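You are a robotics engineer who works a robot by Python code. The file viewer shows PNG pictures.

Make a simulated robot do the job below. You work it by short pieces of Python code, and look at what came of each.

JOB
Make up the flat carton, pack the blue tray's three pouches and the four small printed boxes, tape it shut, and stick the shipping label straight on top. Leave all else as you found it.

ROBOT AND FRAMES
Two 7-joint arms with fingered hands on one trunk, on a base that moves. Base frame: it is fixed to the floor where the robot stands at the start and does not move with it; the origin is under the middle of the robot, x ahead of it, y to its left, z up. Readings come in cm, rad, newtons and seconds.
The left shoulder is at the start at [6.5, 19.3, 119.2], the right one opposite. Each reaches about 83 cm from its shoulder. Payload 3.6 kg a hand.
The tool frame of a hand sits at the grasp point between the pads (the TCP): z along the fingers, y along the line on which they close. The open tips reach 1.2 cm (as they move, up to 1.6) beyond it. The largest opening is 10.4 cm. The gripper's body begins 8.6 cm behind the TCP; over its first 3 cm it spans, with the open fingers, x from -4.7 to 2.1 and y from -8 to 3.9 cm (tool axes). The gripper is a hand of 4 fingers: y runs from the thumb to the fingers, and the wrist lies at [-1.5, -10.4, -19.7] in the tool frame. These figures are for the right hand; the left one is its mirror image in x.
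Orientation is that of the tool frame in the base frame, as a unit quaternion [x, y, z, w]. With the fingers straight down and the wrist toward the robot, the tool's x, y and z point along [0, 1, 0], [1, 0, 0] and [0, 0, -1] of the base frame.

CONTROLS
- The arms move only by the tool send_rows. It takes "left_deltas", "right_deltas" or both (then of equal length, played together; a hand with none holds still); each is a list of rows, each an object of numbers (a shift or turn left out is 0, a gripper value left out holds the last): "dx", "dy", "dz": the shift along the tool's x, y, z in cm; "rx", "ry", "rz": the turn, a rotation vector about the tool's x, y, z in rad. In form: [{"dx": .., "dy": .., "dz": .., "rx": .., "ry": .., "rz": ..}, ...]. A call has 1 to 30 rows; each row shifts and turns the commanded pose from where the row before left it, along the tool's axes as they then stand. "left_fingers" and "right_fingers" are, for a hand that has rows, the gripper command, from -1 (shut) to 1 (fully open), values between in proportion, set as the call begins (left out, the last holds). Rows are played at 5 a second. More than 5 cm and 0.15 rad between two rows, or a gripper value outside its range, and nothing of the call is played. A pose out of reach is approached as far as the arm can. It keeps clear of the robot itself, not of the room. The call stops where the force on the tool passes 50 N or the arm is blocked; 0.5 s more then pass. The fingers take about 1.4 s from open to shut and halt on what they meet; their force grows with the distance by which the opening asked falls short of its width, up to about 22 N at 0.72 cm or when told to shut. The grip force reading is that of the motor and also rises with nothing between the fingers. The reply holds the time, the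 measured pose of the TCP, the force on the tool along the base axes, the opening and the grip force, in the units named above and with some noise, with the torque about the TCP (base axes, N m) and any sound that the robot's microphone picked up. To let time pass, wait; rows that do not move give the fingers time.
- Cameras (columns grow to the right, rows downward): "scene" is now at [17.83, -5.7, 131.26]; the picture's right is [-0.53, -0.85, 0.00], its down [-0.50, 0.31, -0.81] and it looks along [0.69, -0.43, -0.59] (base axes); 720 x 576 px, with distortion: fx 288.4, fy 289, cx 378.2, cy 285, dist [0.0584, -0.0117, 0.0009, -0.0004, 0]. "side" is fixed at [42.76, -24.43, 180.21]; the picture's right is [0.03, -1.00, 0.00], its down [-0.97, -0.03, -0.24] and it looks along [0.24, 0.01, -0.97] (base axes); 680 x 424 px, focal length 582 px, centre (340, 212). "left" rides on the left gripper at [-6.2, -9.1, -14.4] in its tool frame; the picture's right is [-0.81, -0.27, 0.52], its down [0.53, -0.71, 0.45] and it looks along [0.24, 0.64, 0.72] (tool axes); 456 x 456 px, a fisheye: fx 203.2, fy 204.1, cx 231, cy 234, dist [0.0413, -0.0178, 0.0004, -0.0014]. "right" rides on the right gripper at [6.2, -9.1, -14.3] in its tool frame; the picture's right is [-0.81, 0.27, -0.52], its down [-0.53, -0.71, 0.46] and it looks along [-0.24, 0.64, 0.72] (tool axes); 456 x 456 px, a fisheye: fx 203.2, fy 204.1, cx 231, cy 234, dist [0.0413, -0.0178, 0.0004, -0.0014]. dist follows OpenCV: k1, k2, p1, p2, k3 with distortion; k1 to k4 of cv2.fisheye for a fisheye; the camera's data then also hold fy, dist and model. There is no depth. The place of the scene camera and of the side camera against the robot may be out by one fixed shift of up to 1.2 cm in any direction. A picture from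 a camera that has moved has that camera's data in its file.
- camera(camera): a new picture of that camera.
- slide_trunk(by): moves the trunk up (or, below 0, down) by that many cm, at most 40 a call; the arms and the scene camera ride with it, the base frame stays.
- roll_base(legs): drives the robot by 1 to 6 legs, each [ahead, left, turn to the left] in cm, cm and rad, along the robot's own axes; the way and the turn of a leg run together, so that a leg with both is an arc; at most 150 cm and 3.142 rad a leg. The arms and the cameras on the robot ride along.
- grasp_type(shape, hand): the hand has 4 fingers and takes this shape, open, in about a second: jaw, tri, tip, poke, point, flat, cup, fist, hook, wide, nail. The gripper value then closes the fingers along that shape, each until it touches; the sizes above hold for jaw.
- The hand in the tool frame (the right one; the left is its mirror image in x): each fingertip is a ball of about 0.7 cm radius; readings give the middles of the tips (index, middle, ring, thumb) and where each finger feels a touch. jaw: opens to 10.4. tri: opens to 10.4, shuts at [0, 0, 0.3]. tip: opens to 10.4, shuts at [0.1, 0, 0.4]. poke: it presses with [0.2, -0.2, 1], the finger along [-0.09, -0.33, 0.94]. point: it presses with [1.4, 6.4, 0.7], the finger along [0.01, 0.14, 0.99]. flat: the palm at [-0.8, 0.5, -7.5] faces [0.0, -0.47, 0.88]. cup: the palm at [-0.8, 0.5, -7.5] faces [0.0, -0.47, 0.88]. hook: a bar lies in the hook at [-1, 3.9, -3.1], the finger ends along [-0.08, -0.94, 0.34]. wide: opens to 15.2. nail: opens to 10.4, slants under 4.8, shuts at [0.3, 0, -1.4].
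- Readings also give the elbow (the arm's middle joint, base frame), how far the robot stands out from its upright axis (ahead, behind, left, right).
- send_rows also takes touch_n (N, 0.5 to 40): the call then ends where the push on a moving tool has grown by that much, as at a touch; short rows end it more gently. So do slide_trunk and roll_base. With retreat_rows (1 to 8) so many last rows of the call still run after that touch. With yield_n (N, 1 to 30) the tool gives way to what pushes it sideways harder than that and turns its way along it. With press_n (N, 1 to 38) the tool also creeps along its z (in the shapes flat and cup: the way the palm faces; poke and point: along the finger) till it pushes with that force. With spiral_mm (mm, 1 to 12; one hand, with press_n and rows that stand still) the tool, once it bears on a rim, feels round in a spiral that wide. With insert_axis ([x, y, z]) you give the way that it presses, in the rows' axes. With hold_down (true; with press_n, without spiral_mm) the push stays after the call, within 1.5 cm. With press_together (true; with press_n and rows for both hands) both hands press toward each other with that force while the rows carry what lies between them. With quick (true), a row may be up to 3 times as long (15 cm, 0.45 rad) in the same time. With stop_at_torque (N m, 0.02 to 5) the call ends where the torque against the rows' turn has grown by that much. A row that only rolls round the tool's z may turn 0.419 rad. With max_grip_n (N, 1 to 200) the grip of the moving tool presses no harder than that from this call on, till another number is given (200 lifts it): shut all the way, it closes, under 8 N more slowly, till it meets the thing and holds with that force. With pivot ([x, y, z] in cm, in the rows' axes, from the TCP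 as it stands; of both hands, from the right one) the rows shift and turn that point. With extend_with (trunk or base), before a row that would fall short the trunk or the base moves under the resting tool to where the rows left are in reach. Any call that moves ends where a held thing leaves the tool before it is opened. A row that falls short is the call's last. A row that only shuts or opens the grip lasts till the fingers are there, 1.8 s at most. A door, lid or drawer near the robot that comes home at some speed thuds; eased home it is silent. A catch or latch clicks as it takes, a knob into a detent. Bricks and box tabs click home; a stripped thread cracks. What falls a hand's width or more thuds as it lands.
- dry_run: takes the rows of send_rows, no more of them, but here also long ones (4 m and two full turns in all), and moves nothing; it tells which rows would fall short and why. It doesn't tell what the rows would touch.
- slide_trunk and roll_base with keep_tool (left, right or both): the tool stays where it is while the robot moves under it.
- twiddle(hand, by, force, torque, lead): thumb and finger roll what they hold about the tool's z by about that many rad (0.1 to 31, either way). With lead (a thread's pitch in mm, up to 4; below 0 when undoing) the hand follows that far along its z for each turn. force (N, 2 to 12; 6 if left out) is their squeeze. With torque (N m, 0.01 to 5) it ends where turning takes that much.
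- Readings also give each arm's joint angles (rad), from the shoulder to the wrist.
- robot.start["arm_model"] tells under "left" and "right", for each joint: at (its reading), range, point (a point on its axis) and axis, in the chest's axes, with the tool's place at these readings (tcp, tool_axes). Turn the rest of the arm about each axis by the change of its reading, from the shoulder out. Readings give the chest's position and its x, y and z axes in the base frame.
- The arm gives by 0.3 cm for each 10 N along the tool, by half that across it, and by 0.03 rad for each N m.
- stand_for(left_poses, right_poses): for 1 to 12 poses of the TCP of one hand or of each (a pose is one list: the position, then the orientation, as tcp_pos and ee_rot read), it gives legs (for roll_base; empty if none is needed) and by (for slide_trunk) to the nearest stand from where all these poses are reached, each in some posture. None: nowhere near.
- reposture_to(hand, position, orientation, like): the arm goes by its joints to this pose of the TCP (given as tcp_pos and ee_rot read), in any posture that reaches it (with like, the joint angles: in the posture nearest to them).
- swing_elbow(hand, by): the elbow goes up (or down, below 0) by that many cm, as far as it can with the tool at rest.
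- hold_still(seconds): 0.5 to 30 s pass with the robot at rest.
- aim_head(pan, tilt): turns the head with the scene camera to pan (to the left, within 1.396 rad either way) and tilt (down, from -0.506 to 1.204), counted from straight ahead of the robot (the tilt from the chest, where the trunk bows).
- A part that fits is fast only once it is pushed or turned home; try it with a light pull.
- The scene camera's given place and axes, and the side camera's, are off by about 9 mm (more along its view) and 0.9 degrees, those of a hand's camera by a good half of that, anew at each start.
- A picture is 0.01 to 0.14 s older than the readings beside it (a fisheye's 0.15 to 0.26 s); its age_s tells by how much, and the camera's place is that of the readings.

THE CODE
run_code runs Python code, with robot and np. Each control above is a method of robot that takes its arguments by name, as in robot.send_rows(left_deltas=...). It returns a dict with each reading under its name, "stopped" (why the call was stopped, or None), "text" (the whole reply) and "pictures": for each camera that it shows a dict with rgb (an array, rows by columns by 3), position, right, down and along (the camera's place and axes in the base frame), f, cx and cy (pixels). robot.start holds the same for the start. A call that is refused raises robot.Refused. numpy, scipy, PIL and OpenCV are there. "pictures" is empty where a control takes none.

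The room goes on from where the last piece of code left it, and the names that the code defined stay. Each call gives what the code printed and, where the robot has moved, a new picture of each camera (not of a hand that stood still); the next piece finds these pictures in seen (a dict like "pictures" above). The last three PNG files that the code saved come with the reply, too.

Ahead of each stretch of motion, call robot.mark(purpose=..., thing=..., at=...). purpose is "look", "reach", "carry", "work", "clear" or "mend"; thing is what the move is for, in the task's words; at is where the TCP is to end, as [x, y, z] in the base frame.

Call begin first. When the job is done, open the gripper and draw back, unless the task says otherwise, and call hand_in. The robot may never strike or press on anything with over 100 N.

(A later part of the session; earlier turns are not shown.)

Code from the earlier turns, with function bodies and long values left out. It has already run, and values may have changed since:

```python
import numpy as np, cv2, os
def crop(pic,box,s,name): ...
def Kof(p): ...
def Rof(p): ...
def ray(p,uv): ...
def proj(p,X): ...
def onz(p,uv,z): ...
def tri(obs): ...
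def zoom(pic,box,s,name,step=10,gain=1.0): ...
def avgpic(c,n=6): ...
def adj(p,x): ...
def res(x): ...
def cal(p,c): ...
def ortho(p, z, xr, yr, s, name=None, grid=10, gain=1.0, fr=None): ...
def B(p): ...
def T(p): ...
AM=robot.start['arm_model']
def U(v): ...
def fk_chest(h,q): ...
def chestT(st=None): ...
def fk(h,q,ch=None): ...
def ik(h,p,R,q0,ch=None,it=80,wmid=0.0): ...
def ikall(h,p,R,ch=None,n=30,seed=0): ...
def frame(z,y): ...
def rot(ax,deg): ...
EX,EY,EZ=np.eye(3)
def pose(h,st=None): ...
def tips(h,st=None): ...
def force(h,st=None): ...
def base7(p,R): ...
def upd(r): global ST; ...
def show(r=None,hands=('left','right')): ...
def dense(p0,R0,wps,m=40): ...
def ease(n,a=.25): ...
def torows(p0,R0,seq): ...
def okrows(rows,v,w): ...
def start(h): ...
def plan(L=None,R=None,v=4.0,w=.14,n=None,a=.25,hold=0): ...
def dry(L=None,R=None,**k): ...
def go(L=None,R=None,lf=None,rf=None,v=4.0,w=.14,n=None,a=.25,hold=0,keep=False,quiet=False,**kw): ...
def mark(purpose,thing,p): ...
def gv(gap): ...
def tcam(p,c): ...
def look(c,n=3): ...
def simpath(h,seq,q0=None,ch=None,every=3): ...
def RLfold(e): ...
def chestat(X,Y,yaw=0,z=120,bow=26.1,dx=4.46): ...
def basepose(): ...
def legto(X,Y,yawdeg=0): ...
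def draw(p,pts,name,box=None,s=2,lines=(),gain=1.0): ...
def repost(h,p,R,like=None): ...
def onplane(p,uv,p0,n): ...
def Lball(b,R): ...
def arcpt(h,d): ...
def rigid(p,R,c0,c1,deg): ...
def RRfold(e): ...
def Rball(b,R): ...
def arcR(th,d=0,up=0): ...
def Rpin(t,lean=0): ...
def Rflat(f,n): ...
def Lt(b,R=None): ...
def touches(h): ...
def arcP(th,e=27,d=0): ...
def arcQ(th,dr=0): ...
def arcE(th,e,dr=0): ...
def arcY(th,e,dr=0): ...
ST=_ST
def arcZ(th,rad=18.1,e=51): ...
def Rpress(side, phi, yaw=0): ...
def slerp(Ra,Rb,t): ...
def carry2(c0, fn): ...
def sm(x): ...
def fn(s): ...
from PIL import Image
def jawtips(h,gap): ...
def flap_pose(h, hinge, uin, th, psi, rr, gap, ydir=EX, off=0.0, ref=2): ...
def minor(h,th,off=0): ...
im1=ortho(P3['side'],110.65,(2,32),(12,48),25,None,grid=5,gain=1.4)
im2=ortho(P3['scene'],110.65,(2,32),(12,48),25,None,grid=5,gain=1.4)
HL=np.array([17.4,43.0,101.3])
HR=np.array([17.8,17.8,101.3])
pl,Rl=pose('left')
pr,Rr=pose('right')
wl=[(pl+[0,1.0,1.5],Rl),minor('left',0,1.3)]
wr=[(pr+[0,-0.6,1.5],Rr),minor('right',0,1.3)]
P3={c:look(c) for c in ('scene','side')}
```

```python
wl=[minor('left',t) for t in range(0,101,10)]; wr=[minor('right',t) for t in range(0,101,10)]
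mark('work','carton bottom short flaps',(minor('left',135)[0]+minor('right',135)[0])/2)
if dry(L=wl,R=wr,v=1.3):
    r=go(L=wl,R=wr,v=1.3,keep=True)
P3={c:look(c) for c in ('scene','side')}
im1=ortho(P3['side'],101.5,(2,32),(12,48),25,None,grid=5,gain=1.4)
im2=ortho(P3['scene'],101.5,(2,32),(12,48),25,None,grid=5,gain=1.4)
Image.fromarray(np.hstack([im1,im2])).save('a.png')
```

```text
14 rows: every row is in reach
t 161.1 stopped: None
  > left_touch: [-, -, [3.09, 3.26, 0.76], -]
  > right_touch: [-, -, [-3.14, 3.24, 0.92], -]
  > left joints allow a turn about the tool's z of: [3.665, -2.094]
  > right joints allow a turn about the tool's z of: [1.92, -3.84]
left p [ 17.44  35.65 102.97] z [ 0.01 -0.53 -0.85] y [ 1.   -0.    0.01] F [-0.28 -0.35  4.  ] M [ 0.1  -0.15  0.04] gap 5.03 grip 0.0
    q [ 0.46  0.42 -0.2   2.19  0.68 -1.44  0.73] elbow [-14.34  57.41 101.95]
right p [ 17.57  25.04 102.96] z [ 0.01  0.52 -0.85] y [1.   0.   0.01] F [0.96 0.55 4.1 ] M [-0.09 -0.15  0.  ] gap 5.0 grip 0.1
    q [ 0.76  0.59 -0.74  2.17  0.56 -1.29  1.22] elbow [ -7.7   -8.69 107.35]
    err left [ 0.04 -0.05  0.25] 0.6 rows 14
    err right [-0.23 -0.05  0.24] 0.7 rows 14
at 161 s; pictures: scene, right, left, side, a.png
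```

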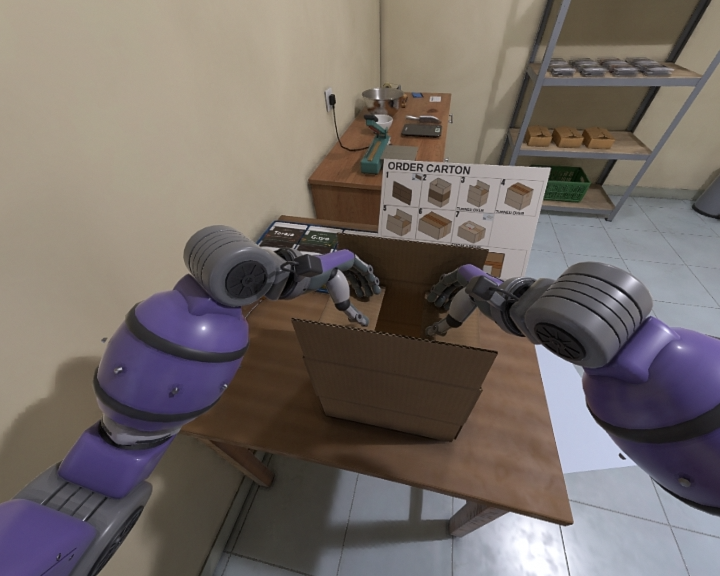

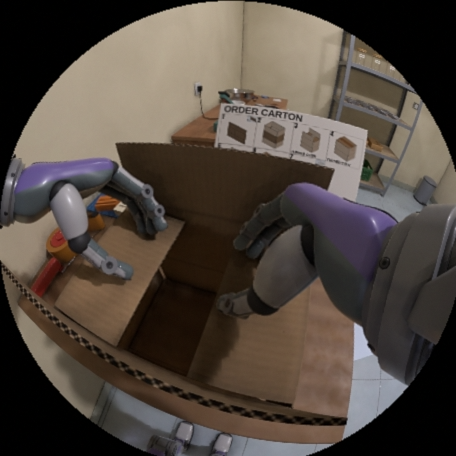

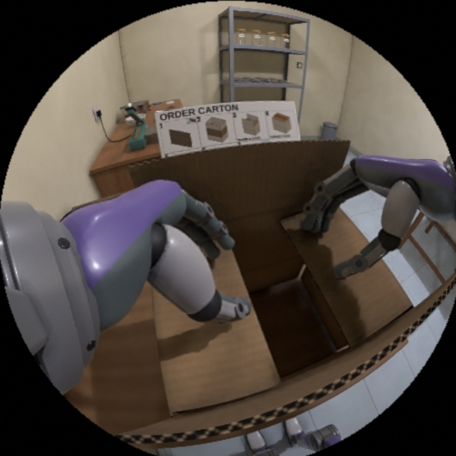

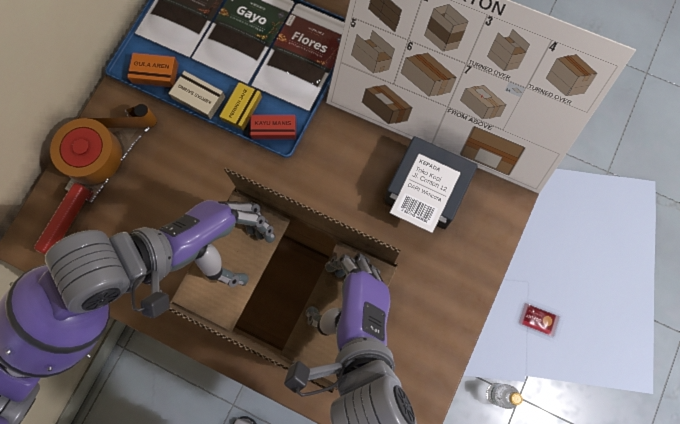

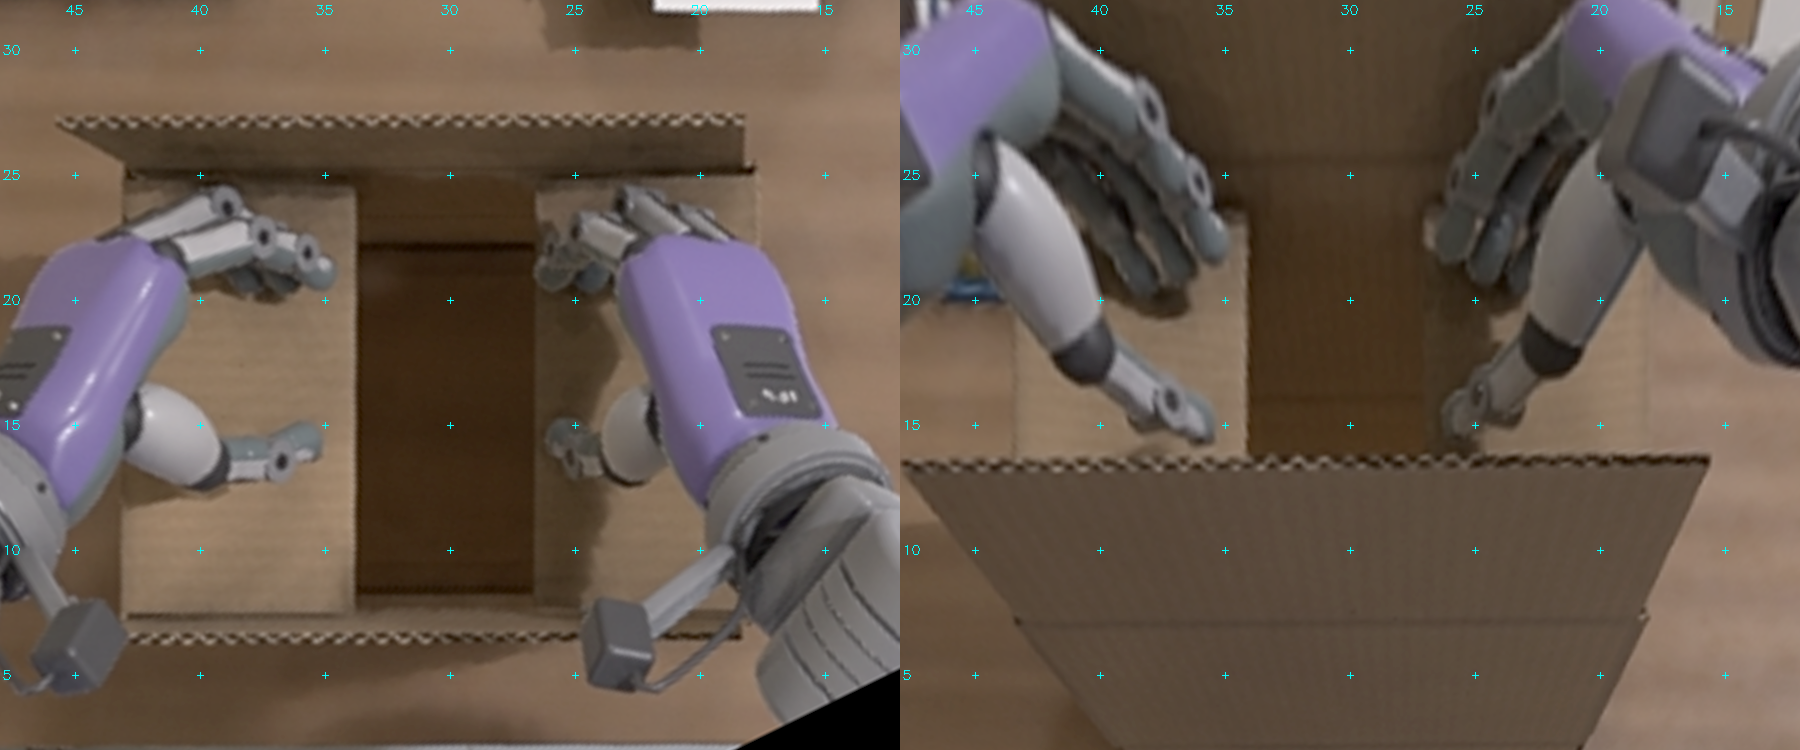

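```python
wl=[minor('left',t) for t in range(110,141,10)]; wr=[minor('right',t) for t in range(110,141,10)]
if dry(L=wl,R=wr,v=.6,a=0):
    r=go(L=wl,R=wr,v=.6,a=0,keep=True,touch_n=5)
P3={c:look(c) for c in ('scene','side')}
im1=ortho(P3['side'],101.5,(2,32),(12,48),25,None,grid=5,gain=1.4)
im2=ortho(P3['scene'],101.5,(2,32),(12,48),25,None,grid=5,gain=1.4)
Image.fromarray(np.hstack([im1,im2])).save('a.png')
print(tips('left'),tips('right'))
```

```text
7 rows: every row is in reach
t 163.1 stopped: None
  > left_touch: [-, -, [3.18, 3.24, 0.51], -]
  > right_touch: [-, -, [-3.15, 3.33, 0.62], -]
  > left joints allow a turn about the tool's z of: [3.665, -0.873]
  > right joints allow a turn about the tool's z of: [1.92, -3.84]
left p [17.53 36.33 99.14] z [ 0.   -0.46 -0.89] y [ 1.   -0.    0.01] F [-0.25 -0.89  4.  ] M [ 0.05 -0.14 -0.04] gap 5.03 grip 0.0
    q [ 0.42  0.43 -0.25  2.15  0.59 -1.38  0.68] elbow [-15.68  58.11 101.91]
right p [17.58 24.22 99.42] z [ 0.    0.45 -0.89] y [1. 0. 0.] F [-0.6   0.82  2.5 ] M [-0.06 -0.09  0.  ] gap 5.0 grip 0.0
    q [ 0.74  0.58 -0.79  2.13  0.48 -1.28  1.19] elbow [ -8.01  -8.67 106.66]
    err left [ 0.13 -0.19  0.12] 0.5 rows 7
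    err right [-0.22 -0.06  0.4 ] 0.2 rows 7
[[20.72 35.52 99.07]
 [20.74 36.99 98.32]
 [20.73 38.8  97.88]
 [14.16 36.21 98.84]] [[20.8  24.98 99.32]
 [20.85 23.42 98.67]
 [20.77 21.83 98.28]
 [14.29 24.37 99.11]]
at 163 s; pictures: scene, right, left, side, a.png
```

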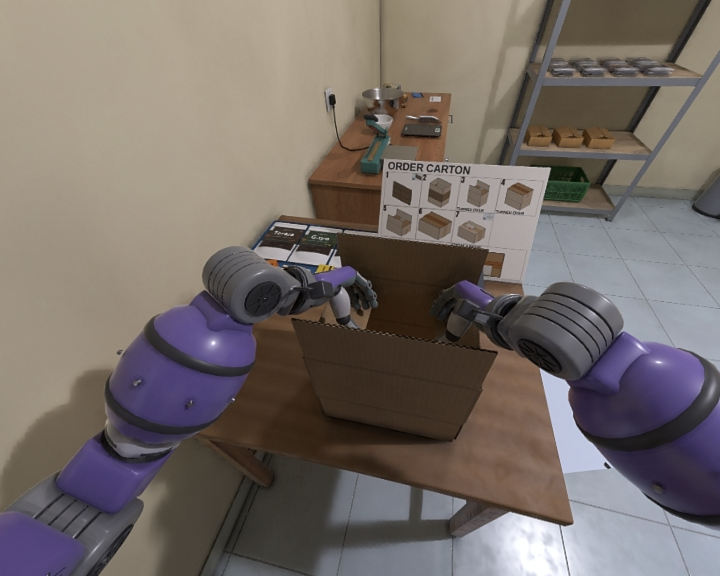

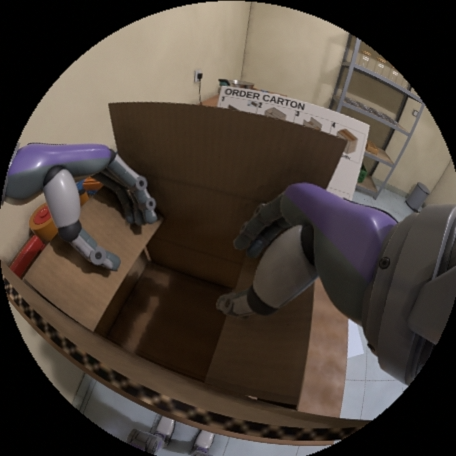

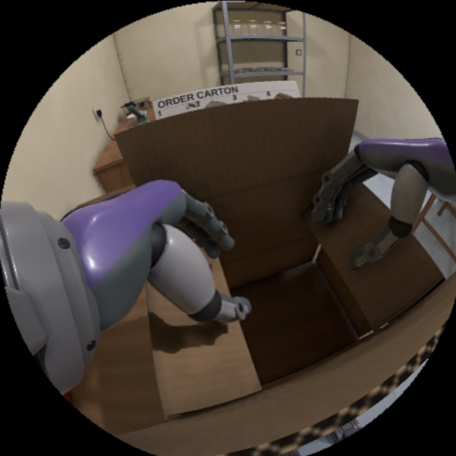

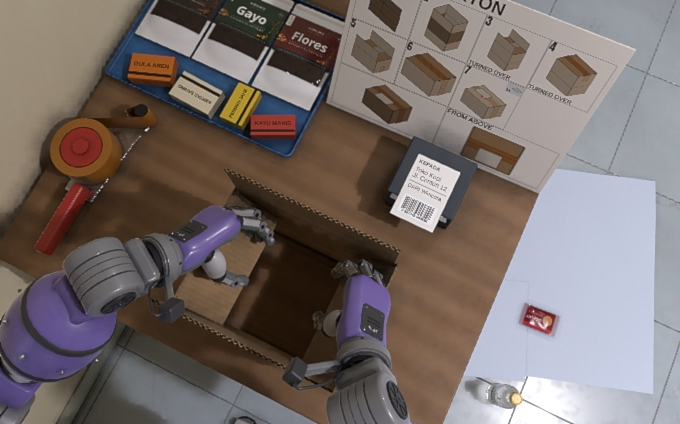

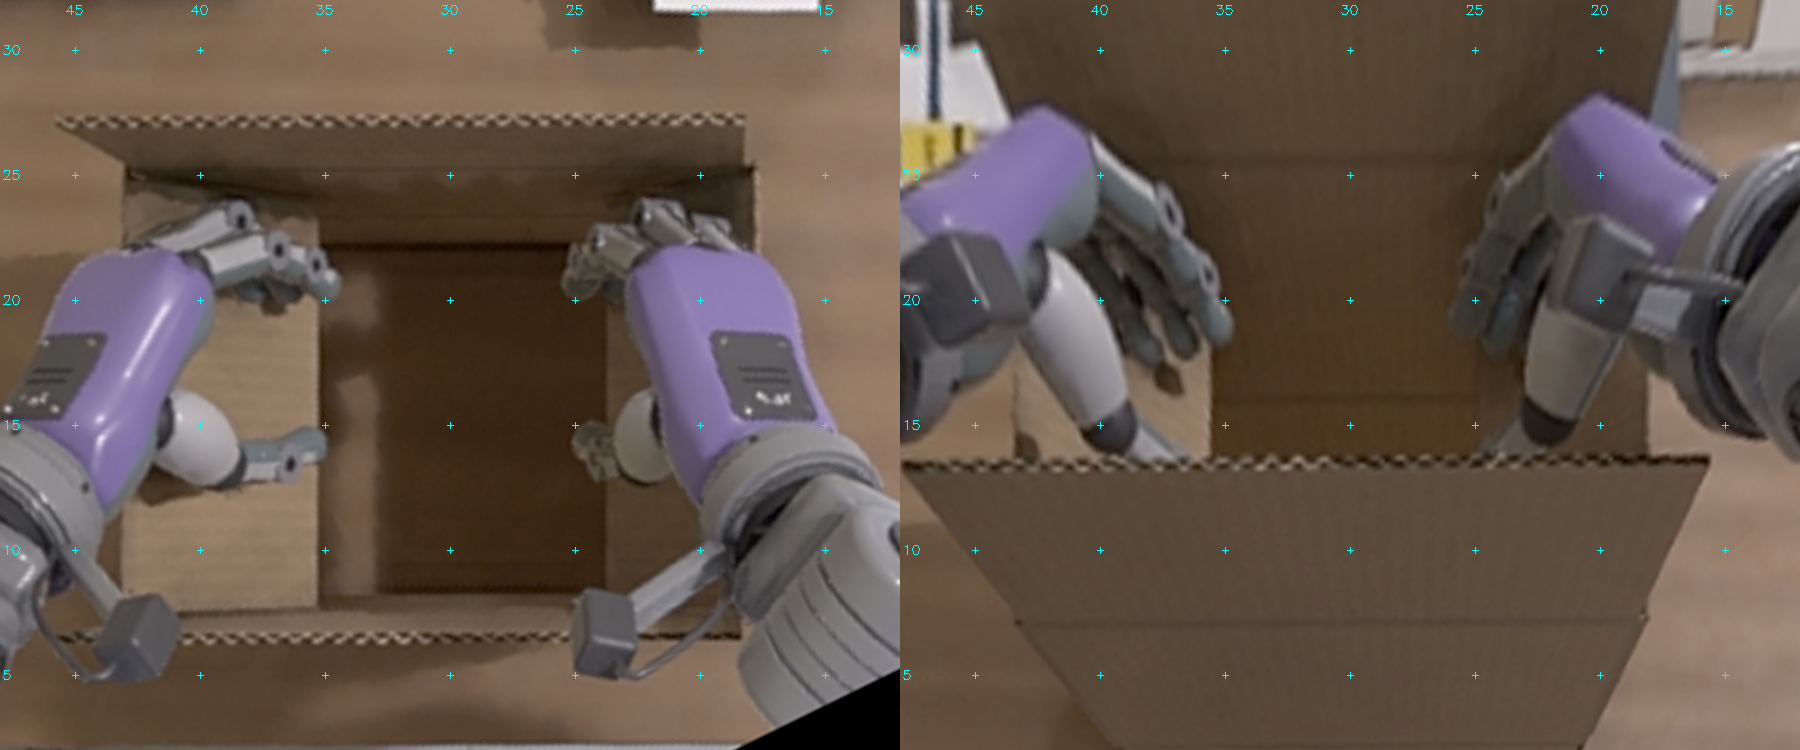

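```python
wl=[minor('left',t,o) for t,o in ((120,0.1),(100,.2),(85,.5),(78,1.2))]; wr=[minor('right',t,o) for t,o in ((120,0.1),(100,.2),(85,.5),(78,1.2))]
mark('clear','carton bottom short flaps',(wl[-1][0]+wr[-1][0])/2)
r=go(L=wl,R=wr,v=1.6)
P3={c:look(c) for c in ('scene','side','left','right')}
im1=ortho(P3['side'],101.5,(2,32),(12,48),25,None,grid=5,gain=1.4)
im2=ortho(P3['scene'],101.5,(2,32),(12,48),25,None,grid=5,gain=1.4)
Image.fromarray(np.hstack([im1,im2])).save('a.png')
Image.fromarray(np.hstack([P3['left']['rgb'],P3['right']['rgb']])).resize((1824,912),Image.LANCZOS).save('c.png')
print(tips('left'),tips('right'))
```

```text
t 166.1 stopped: None
  > left joints allow a turn about the tool's z of: [3.665, -2.094]
  > right joints allow a turn about the tool's z of: [1.92, -0.698]
left p [ 17.46  36.65 105.95] z [ 0.   -0.68 -0.73] y [ 1.   -0.    0.01] F [-0.26 -1.33  0.5 ] M [ 0.01  0.04 -0.02] gap 5.03 grip 0.0
    q [ 0.43  0.41 -0.05  2.18  0.88 -1.4   0.71] elbow [-15.3   57.64 101.85]
right p [ 17.61  24.09 105.98] z [-0.    0.67 -0.74] y [ 1.  0. -0.] F [0.86 0.29 0.2 ] M [ 0.   -0.01  0.02] gap 5.02 grip 0.1
    q [ 0.71  0.66 -0.62  2.2   0.72 -1.15  1.23] elbow [ -9.45 -10.69 108.05]
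    err left [ 0.06 -0.   -0.19] 0.5 rows 8
    err right [-0.19 -0.06 -0.16] 0.3 rows 8
[[ 20.65  35.85 106.1 ]
 [ 20.67  37.07 104.98]
 [ 20.65  38.63 104.16]
 [ 14.09  36.45 105.7 ]] [[ 20.83  24.85 106.07]
 [ 20.87  23.52 105.03]
 [ 20.84  22.07 104.1 ]
 [ 14.32  24.31 105.73]]
at 166 s; pictures: scene, right, left, side, a.png, c.png
```

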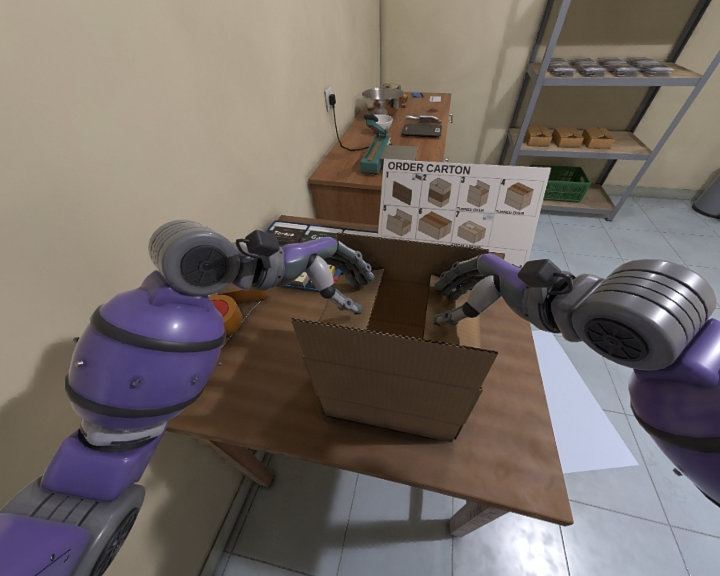

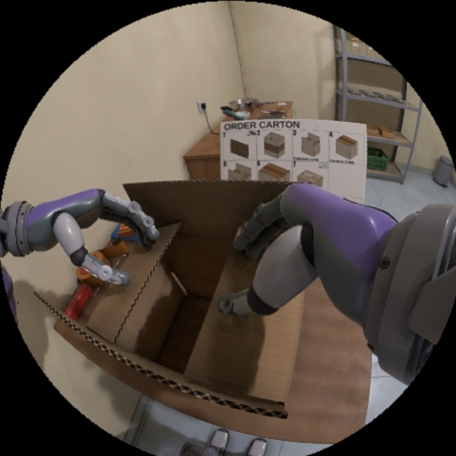

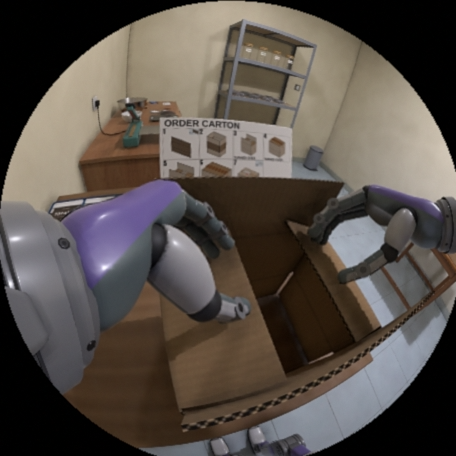

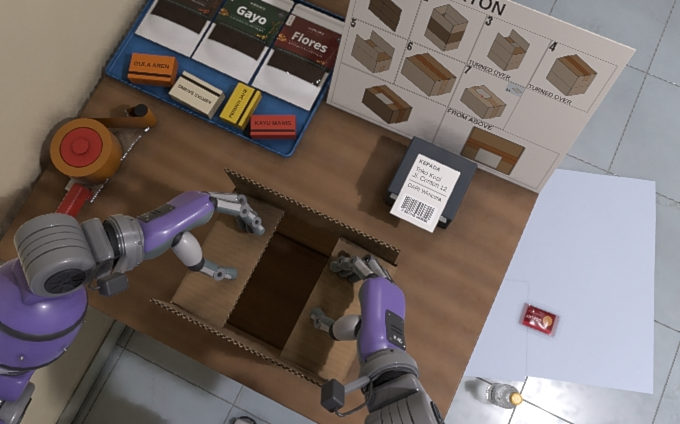

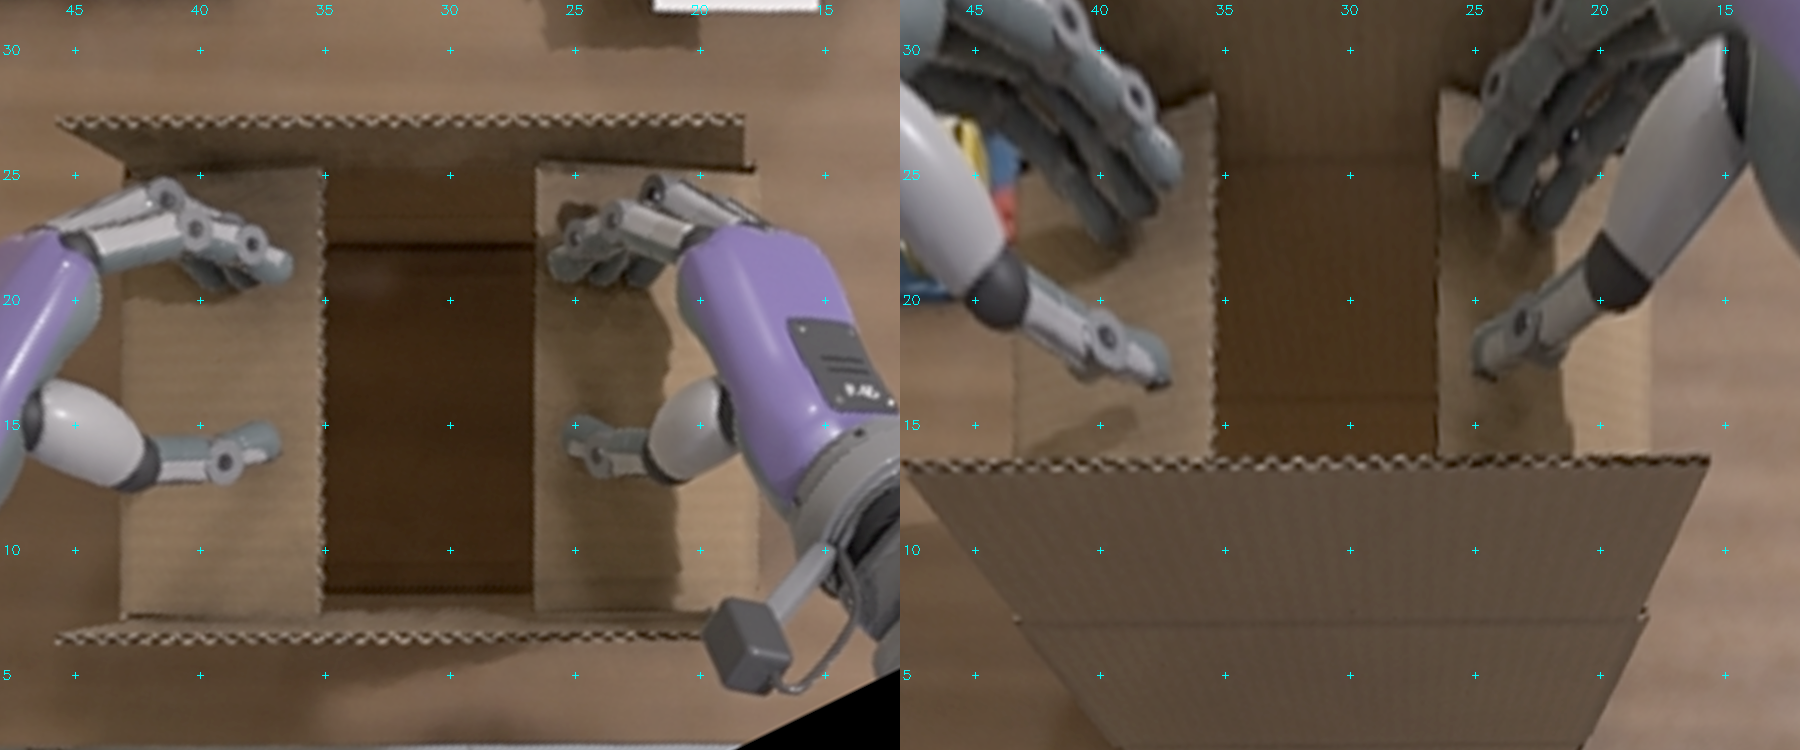

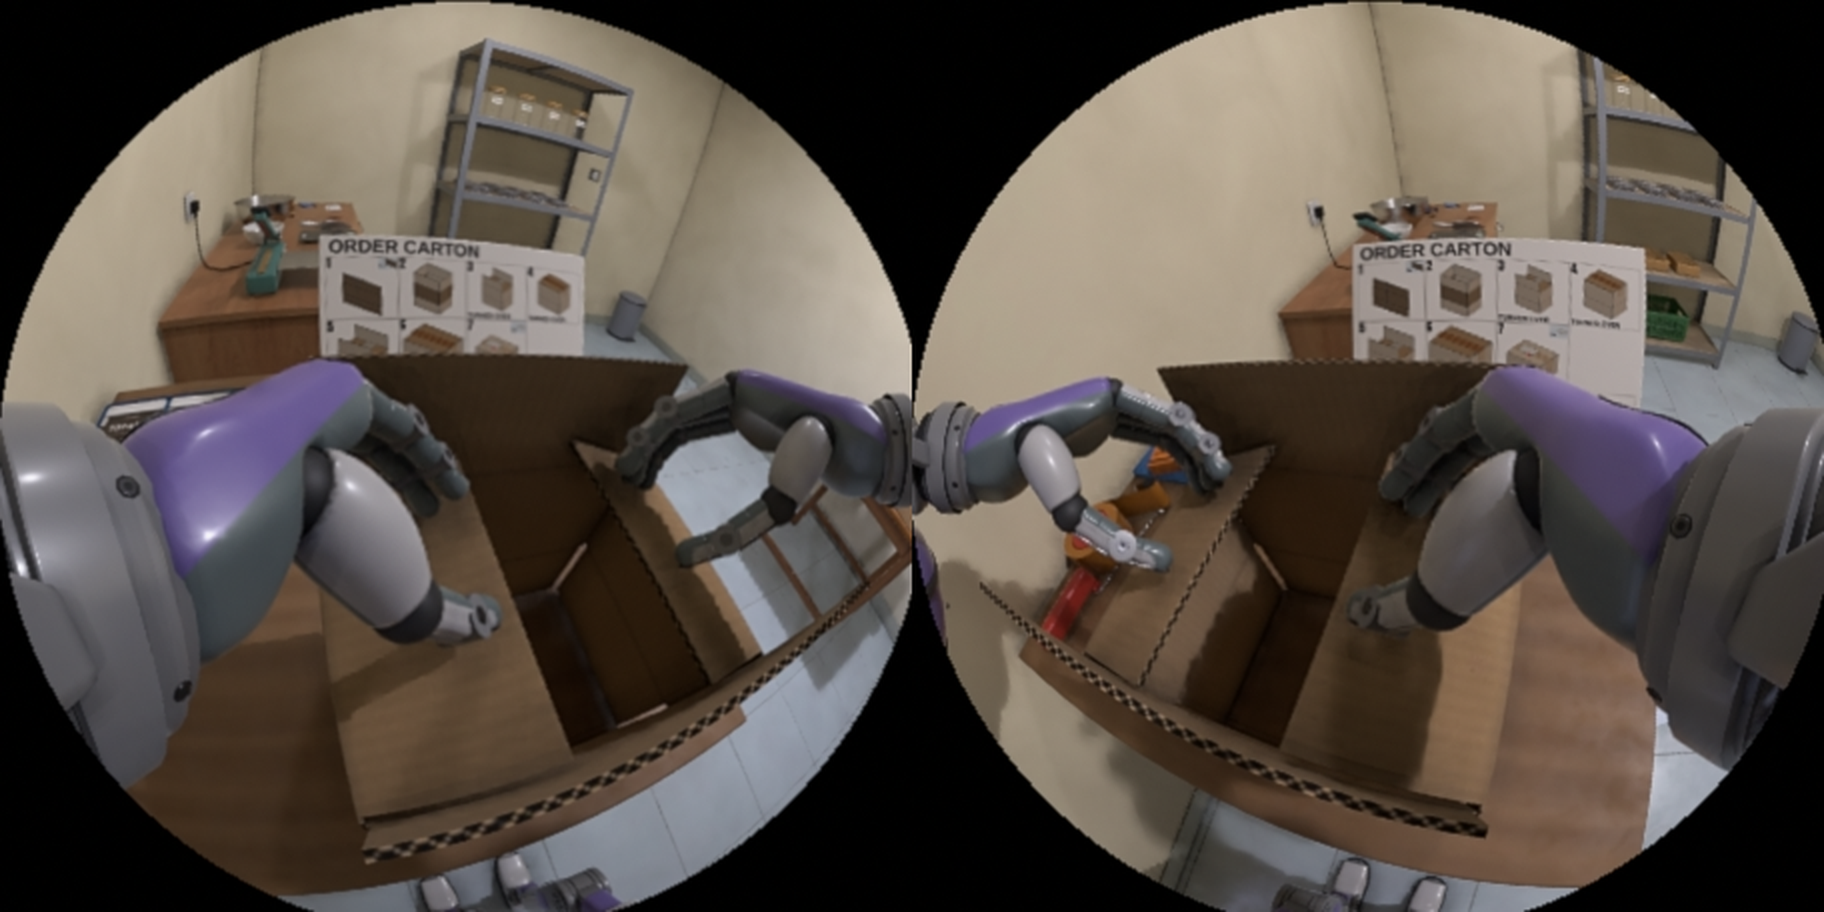

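```python
def o2p(pic,z,X,Y): return (pic,proj(pic,[X,Y,z]))
print(tri([o2p(P3['side'],101.5,25.4,35.1),o2p(P3['scene'],101.5,28.3,35.4)]),tri([o2p(P3['side'],101.5,25.5,26.5),o2p(P3['scene'],101.5,28.5,26.4)]))
def minor2(h,th,off=0):
    hinge=HL if h=='left' else HR; uin=-EY if h=='left' else EY
    psi=np.interp(th,[70,100,130,160],[50,64,76,83]); rr=np.interp(th,[70,100,160],[4.7,4.6,4.9]); tl=np.interp(th,[70,120],[0,5])
    t=np.radians(th); p=np.radians(psi)
    e=np.sin(t)*uin+np.cos(t)*EZ; n=-np.cos(t)*uin+np.sin(t)*EZ
    R=rot(EY,tl)@frame(np.cos(p)*uin-np.sin(p)*EZ,EX); b=jawtips(h,5)@R.T
    return hinge-[.3,0,0]+e*(rr-b[2]@e)+n*(0.15+0.62+off-(b@n).min()),R
wl=[minor2('left',t) for t in range(80,141,15)]; wr=[minor2('right',t) for t in range(80,141,15)]
wl2=[minor2('left',t) for t in (146,153,160)]; wr2=[minor2('right',t) for t in (146,153,160)]
print(wl2[-1][0],wr2[-1][0])
ok=dry(L=wl+wl2,R=wr+wr2,v=1.5)
simpath('left',wl+wl2,every=7);simpath('right',wr+wr2,every=7)
if ok:
    mark('work','carton bottom short flaps',(wl2[-1][0]+wr2[-1][0])/2)
    r=go(L=wl,R=wr,v=1.5,keep=True)
    if not r['stopped']: r=go(L=wl2,R=wr2,v=.5,a=0,keep=True,touch_n=5)
P3={c:look(c) for c in ('scene','side','left','right')}
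Image.fromarray(np.hstack([P3['left']['rgb'],P3['right']['rgb']])).resize((1824,912),Image.LANCZOS).save('c.png')
print(tips('left'),tips('right'))
```

```text
(array([ 24.82,  34.61, 104.67]), [0.15, 0.15]) (array([ 24.93,  26.36, 104.73]), [0.17, 0.17])
[17.1  37.87 97.58] [17.5  22.93 97.58]
10 rows: every row is in reach
0 err 0.0 0.00 q [ 0.49  0.52 -0.2   2.19  0.8  -1.4   0.81] elb [-14.  60. 104.] wr [  7.  49. 120.]
7 err 0.0 0.00 q [ 0.89  0.75 -0.89  2.11  0.59 -1.47  1.06] elb [ -8.  65. 111.] wr [  8.  42. 118.]
0 err 0.0 0.00 q [ 0.79  0.63 -0.72  2.18  0.65 -1.25  1.25] elb [ -8. -10. 108.] wr [  7.  12. 120.]
7 err 0.0 0.00 q [ 1.1   0.57 -1.17  2.03  0.55 -1.53  1.29] elb [ -1.  -8. 113.] wr [  9.  19. 118.]
t 168.0 stopped: None
  > left_touch: [-, -, [3.08, 3.16, 0.74], -]
  > right_touch: [-, -, [-3.13, 3.29, 0.81], -]
  > left joints allow a turn about the tool's z of: [3.84, -0.524]
  > right joints allow a turn about the tool's z of: [1.745, -3.84]
left p [17.03 36.65 99.11] z [-0.08 -0.19 -0.98] y [ 1.    0.   -0.09] F [ 1.17 -2.54  3.4 ] M [ 0.08 -0.12 -0.08] gap 5.03 grip 0.1
    q [ 0.61  0.44 -0.46  2.13  0.45 -1.67  0.74] elbow [-10.82  57.75 103.75]
right p [17.54 24.09 99.14] z [-0.09  0.2  -0.98] y [ 1.    0.   -0.09] F [-1.22  2.63  1.8 ] M [-0.04 -0.04  0.04] gap 4.99 grip 0.1
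    q [ 0.94  0.48 -0.94  2.05  0.49 -1.59  1.16] elbow [ -3.45  -5.55 108.89]
    err left [-0.07  0.02  0.15] 0.6 rows 7
    err right [ 0.04 -0.08  0.18] 0.1 rows 7
t 169.4 stopped: None
  > left_touch: [-, -, [3.22, 3.23, 0.53], -]
  > right_touch: [-, -, [-3.33, 3.33, 0.44], -]
  > left joints allow a turn about the tool's z of: [3.84, -0.524]
  > right joints allow a turn about the tool's z of: [1.745, -3.84]
left p [17.06 37.77 97.71] z [-0.09 -0.11 -0.99] y [ 1.    0.   -0.09] F [-0.17 -2.72  1.5 ] M [ 0.08 -0.06 -0.04] gap 5.03 grip 0.0
    q [ 0.61  0.46 -0.5   2.12  0.39 -1.67  0.72] elbow [-10.82  58.27 104.14]
right p [17.51 22.82 97.77] z [-0.09  0.12 -0.99] y [ 1.    0.01 -0.09] F [-0.09  2.82  3.5 ] M [-0.05 -0.07  0.09] gap 5.0 grip 0.0
    q [ 0.94  0.49 -0.97  2.03  0.46 -1.61  1.13] elbow [ -3.64  -5.71 108.95]
    err left [-0.04 -0.1   0.13] 0.5 rows 4
    err right [ 0.01 -0.11  0.19] 0.3 rows 4
[[20.22 37.06 97.05]
 [20.21 38.7  96.88]
 [20.19 40.45 97.14]
 [13.68 37.72 97.71]] [[20.69 23.51 97.13]
 [20.73 21.82 97.05]
 [20.81 20.06 96.99]
 [14.21 22.85 97.72]]
at 169 s; pictures: scene, right, left, side, c.png
```

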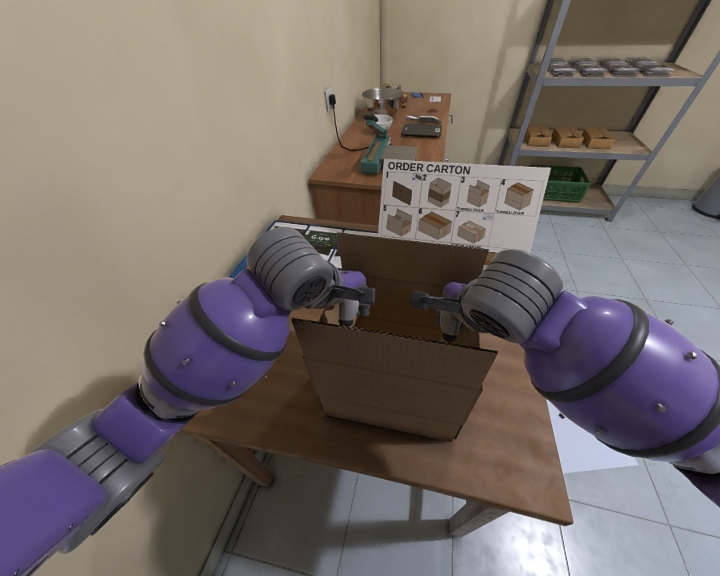

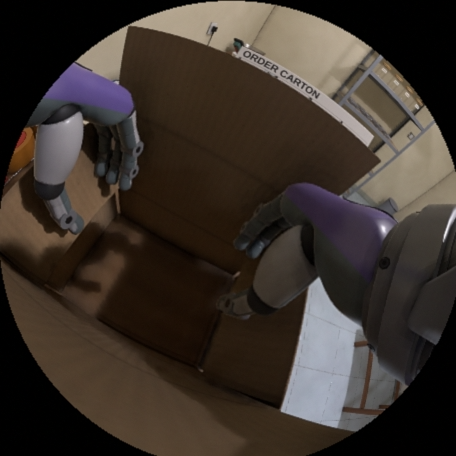

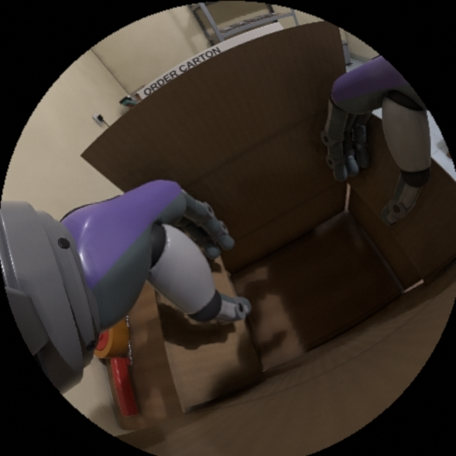

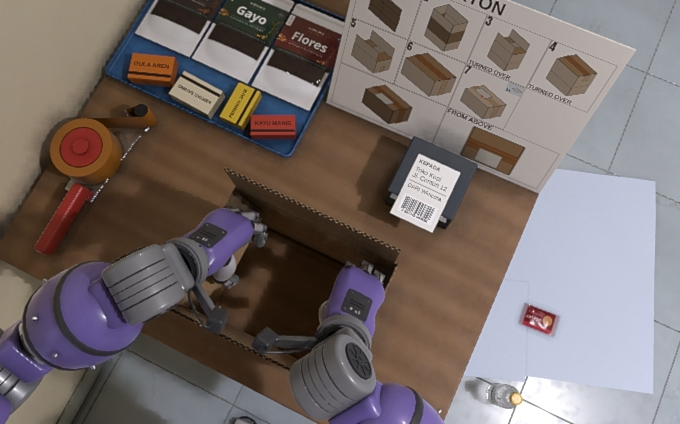

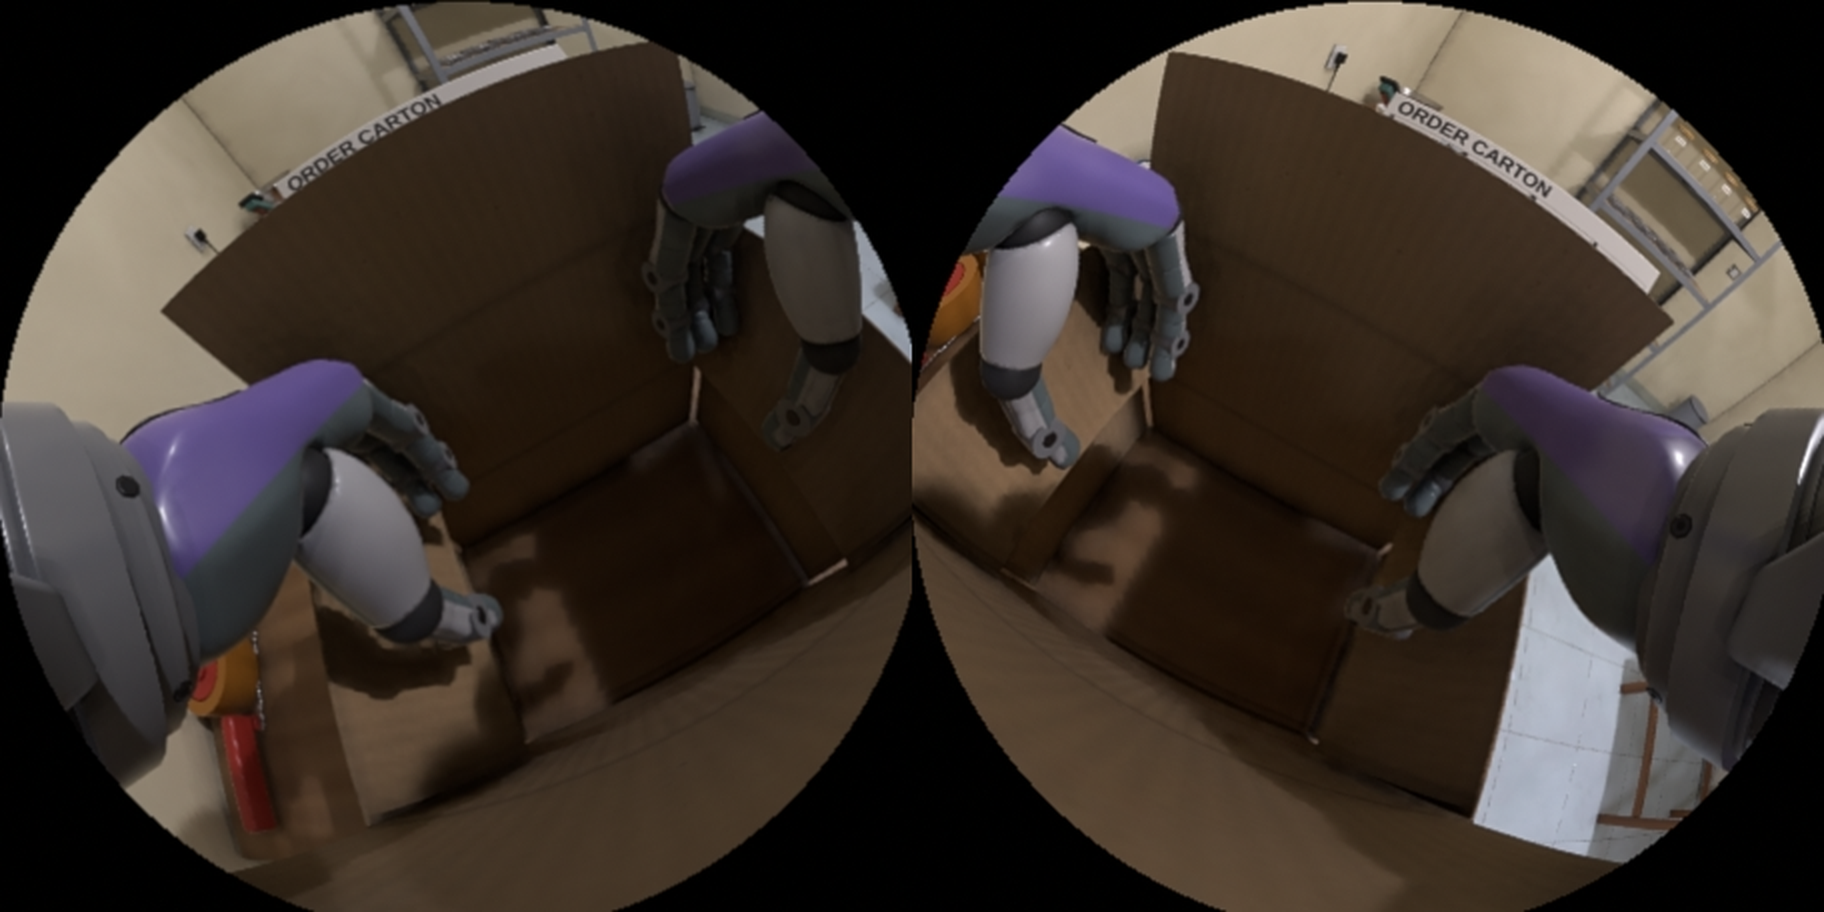

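```python
c,Rc=chestT(); bp,bh=basepose(); print(c,np.degrees(np.arctan2(-Rc[2,0],Rc[0,0])),bp,np.degrees(bh))
for h in ('left','right'): print(np.array(AM[h]['range']).round(2).tolist())
GT=np.array([-20.05,3.4,-1.75])   # TCP in gun frame (f,u,s)
GR=np.array([[-1,0,0],[0,1,0],[0,0,-1.]]).T  # tool axes in gun frame
def gunR(beta,yaw=0):
    b=np.radians(beta); f=np.array([np.cos(b),0,-np.sin(b)]); u=np.array([np.sin(b),0,np.cos(b)])
    return rot(EZ,yaw)@np.stack([f,u,np.cross(f,u)],1)
def guntool(roller,beta,yaw=0):
    G=gunR(beta,yaw); return np.array(roller)+G@GT,G@GR
def tapeseq(Xc,Yc,zt,yaw=0):
    Rz=rot(EZ,yaw); C=np.array([Xc,Yc,0]); out=[]
    for x,z,b in [(15,6,90),(14,0,95),(14,-5.5,95),(14,0,95),(12.8,1.2,90),(6,1.2,80),(0,1.2,60),(-8,1.2,42),(-12.8,1.2,35),(-14,0,35),(-14,-5.5,35),(-14,-5.5,50),(-14.5,-5.5,65)]:
        out.append(guntool(C+Rz@[x,0,0]+[0,0,zt+z],b,yaw))
    return out
def evalpath(h,seq,ch,q0):
    q=np.array(q0,float); rg=np.array(AM[h]['range']); worst=9; err=0; el=[]; qs=[]
    for p,R in seq:
        q,ep,er,pts=ik(h,p,R,q,ch,it=60,wmid=.1); err=max(err,ep,er*30); worst=min(worst,np.min(np.minimum(q-rg[:,0],rg[:,1]-q))); el.append(pts[3]); qs.append(q)
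    return err,worst,np.array(el),np.array(qs)
dx9=c[0]-bp[0]
q0=[0.18,0.37,-0.09,1.51,2.09,-0.86,-0.16]
for zt in (102,93):
  for Xb in (-24,-30,-36):
    for dY in (0,8,16):
        ch=chestat(Xb,27+dY,0,129.8,12,dx9)
        e,w,el,qs=evalpath('right',tapeseq(17,27,zt),ch,q0)
        print(zt,Xb,dY,'err %.1f margin %.2f'%(e,w),'qmin',qs.min(0),'qmax',qs.max(0),'elb end',el[-3].round())
```

```text
[-25.96  26.01 129.65] 12.2104969818997 [-26.2  26. ] 0.391997927426931
[[-1.15, 2.97], [-0.4, 2.57], [-2.57, 2.57], [0.03, 2.51], [-2.86, 2.86], [-2.01, 2.01], [-3.0, 3.0]]
[[-1.15, 2.97], [-0.4, 2.57], [-2.57, 2.57], [0.03, 2.51], [-2.86, 2.86], [-2.01, 2.01], [-3.0, 3.0]]
102 -24 0 err 6.5 margin 0.03 qmin [-0.12  0.34 -1.11  1.42  0.34 -0.65  0.48] qmax [ 1.13  1.07 -0.49  2.48  1.55  0.75  1.16] elb end [-25. -17. 111.]
102 -24 8 err 3.6 margin 0.03 qmin [-0.73  0.1  -0.42  1.39  1.53 -1.33 -1.16] qmax [ 1.06  0.55  0.28  2.48  2.38 -0.67  0.89] elb end [-44.  11. 108.]
102 -24 16 err 0.0 margin 0.07 qmin [-0.62  0.04 -0.24  1.29  1.64 -1.55 -0.96] qmax [ 1.02  0.58  0.63  2.44  2.54 -0.93  0.73] elb end [-43.  19. 107.]
102 -30 0 err 0.2 margin 0.03 qmin [-0.45  0.16 -0.52  1.03  1.37 -1.03 -1.15] qmax [ 1.24  0.55 -0.14  2.48  2.2  -0.3   0.87] elb end [-45.   3. 103.]
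102 -30 8 err 0.0 margin 0.06 qmin [-0.47  0.14 -0.37  0.99  1.57 -1.25 -1.02] qmax [ 1.2   0.42  0.23  2.46  2.32 -0.74  0.66] elb end [-45.  11. 104.]
102 -30 16 err 0.0 margin 0.17 qmin [-0.41  0.1  -0.24  0.85  1.59 -1.46 -0.86] qmax [ 1.22  0.44  0.55  2.34  2.44 -1.01  0.54] elb end [-43.  19. 103.]
102 -36 0 err 87.7 margin 0.03 qmin [ 1.44 -0.37 -0.48  0.06  1.28 -1.84 -2.97] qmax [ 2.94  0.07  0.33  0.63  2.01 -0.84  0.36] elb end [-25.  20. 157.]
102 -36 8 err 1.3 margin 0.03 qmin [-0.26  0.09 -0.18  0.06  1.31 -1.2  -0.91] qmax [ 1.55  0.35  0.25  2.33  2.26 -0.75  0.49] elb end [-45.  11. 101.]
102 -36 16 err 73.2 margin 0.03 qmin [ 0.09 -0.37 -0.36  0.06 -1.41 -1.16 -2.97] qmax [2.88 0.64 1.13 2.22 1.6  1.98 0.06] elb end [-27.  33. 100.]
93 -24 0 err 0.0 margin 0.21 qmin [-0.64  0.14 -0.53  1.22  1.49 -1.28 -1.49] qmax [ 0.94  0.42 -0.13  2.3   2.3  -0.48  0.76] elb end [-42.   4. 105.]
93 -24 8 err 0.0 margin 0.24 qmin [-0.66  0.12 -0.33  1.19  1.61 -1.47 -1.36] qmax [ 0.87  0.44  0.18  2.28  2.39 -0.76  0.61] elb end [-42.  11. 106.]
93 -24 16 err 0.0 margin 0.34 qmin [-0.6   0.11 -0.15  1.07  1.66 -1.66 -1.22] qmax [ 0.86  0.49  0.46  2.17  2.5  -0.95  0.48] elb end [-41.  18. 105.]
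93 -30 0 err 0.0 margin 0.31 qmin [-0.44  0.04 -0.42  0.74  1.57 -1.23 -1.37] qmax [ 1.08  0.27 -0.12  2.21  2.26 -0.62  0.47] elb end [-43.   5. 102.]
93 -30 8 err 0.0 margin 0.33 qmin [-0.46  0.13 -0.28  0.69  1.58 -1.41 -1.25] qmax [ 1.06  0.3   0.16  2.18  2.34 -0.85  0.39] elb end [-43.  11. 102.]
93 -30 16 err 0.0 margin 0.39 qmin [-0.4   0.13 -0.15  0.42  1.51 -1.59 -1.12] qmax [ 1.17  0.37  0.42  2.08  2.43 -1.04  0.29] elb end [-42.  18. 102.]
93 -36 0 err 3.8 margin 0.35 qmin [-0.24 -0.06 -0.19  0.41  1.49 -1.21 -1.27] qmax [ 1.39  0.21  0.05  2.07  2.23 -0.7   0.23] elb end [-44.   6. 100.]
93 -36 8 err 4.0 margin 0.17 qmin [-0.25  0.06  0.02  0.2   1.45 -1.38 -1.16] qmax [ 1.48  0.22  0.17  2.05  2.3  -0.92  0.19] elb end [-44.  12. 100.]
93 -36 16 err 5.1 margin 0.04 qmin [-0.21  0.15 -0.    0.07  1.39 -1.55 -1.05] qmax [ 1.54  0.24  0.38  1.95  2.37 -1.15  0.14] elb end [-43.  18. 100.]
at 169 s; pictures: none, as the robot has not moved
```

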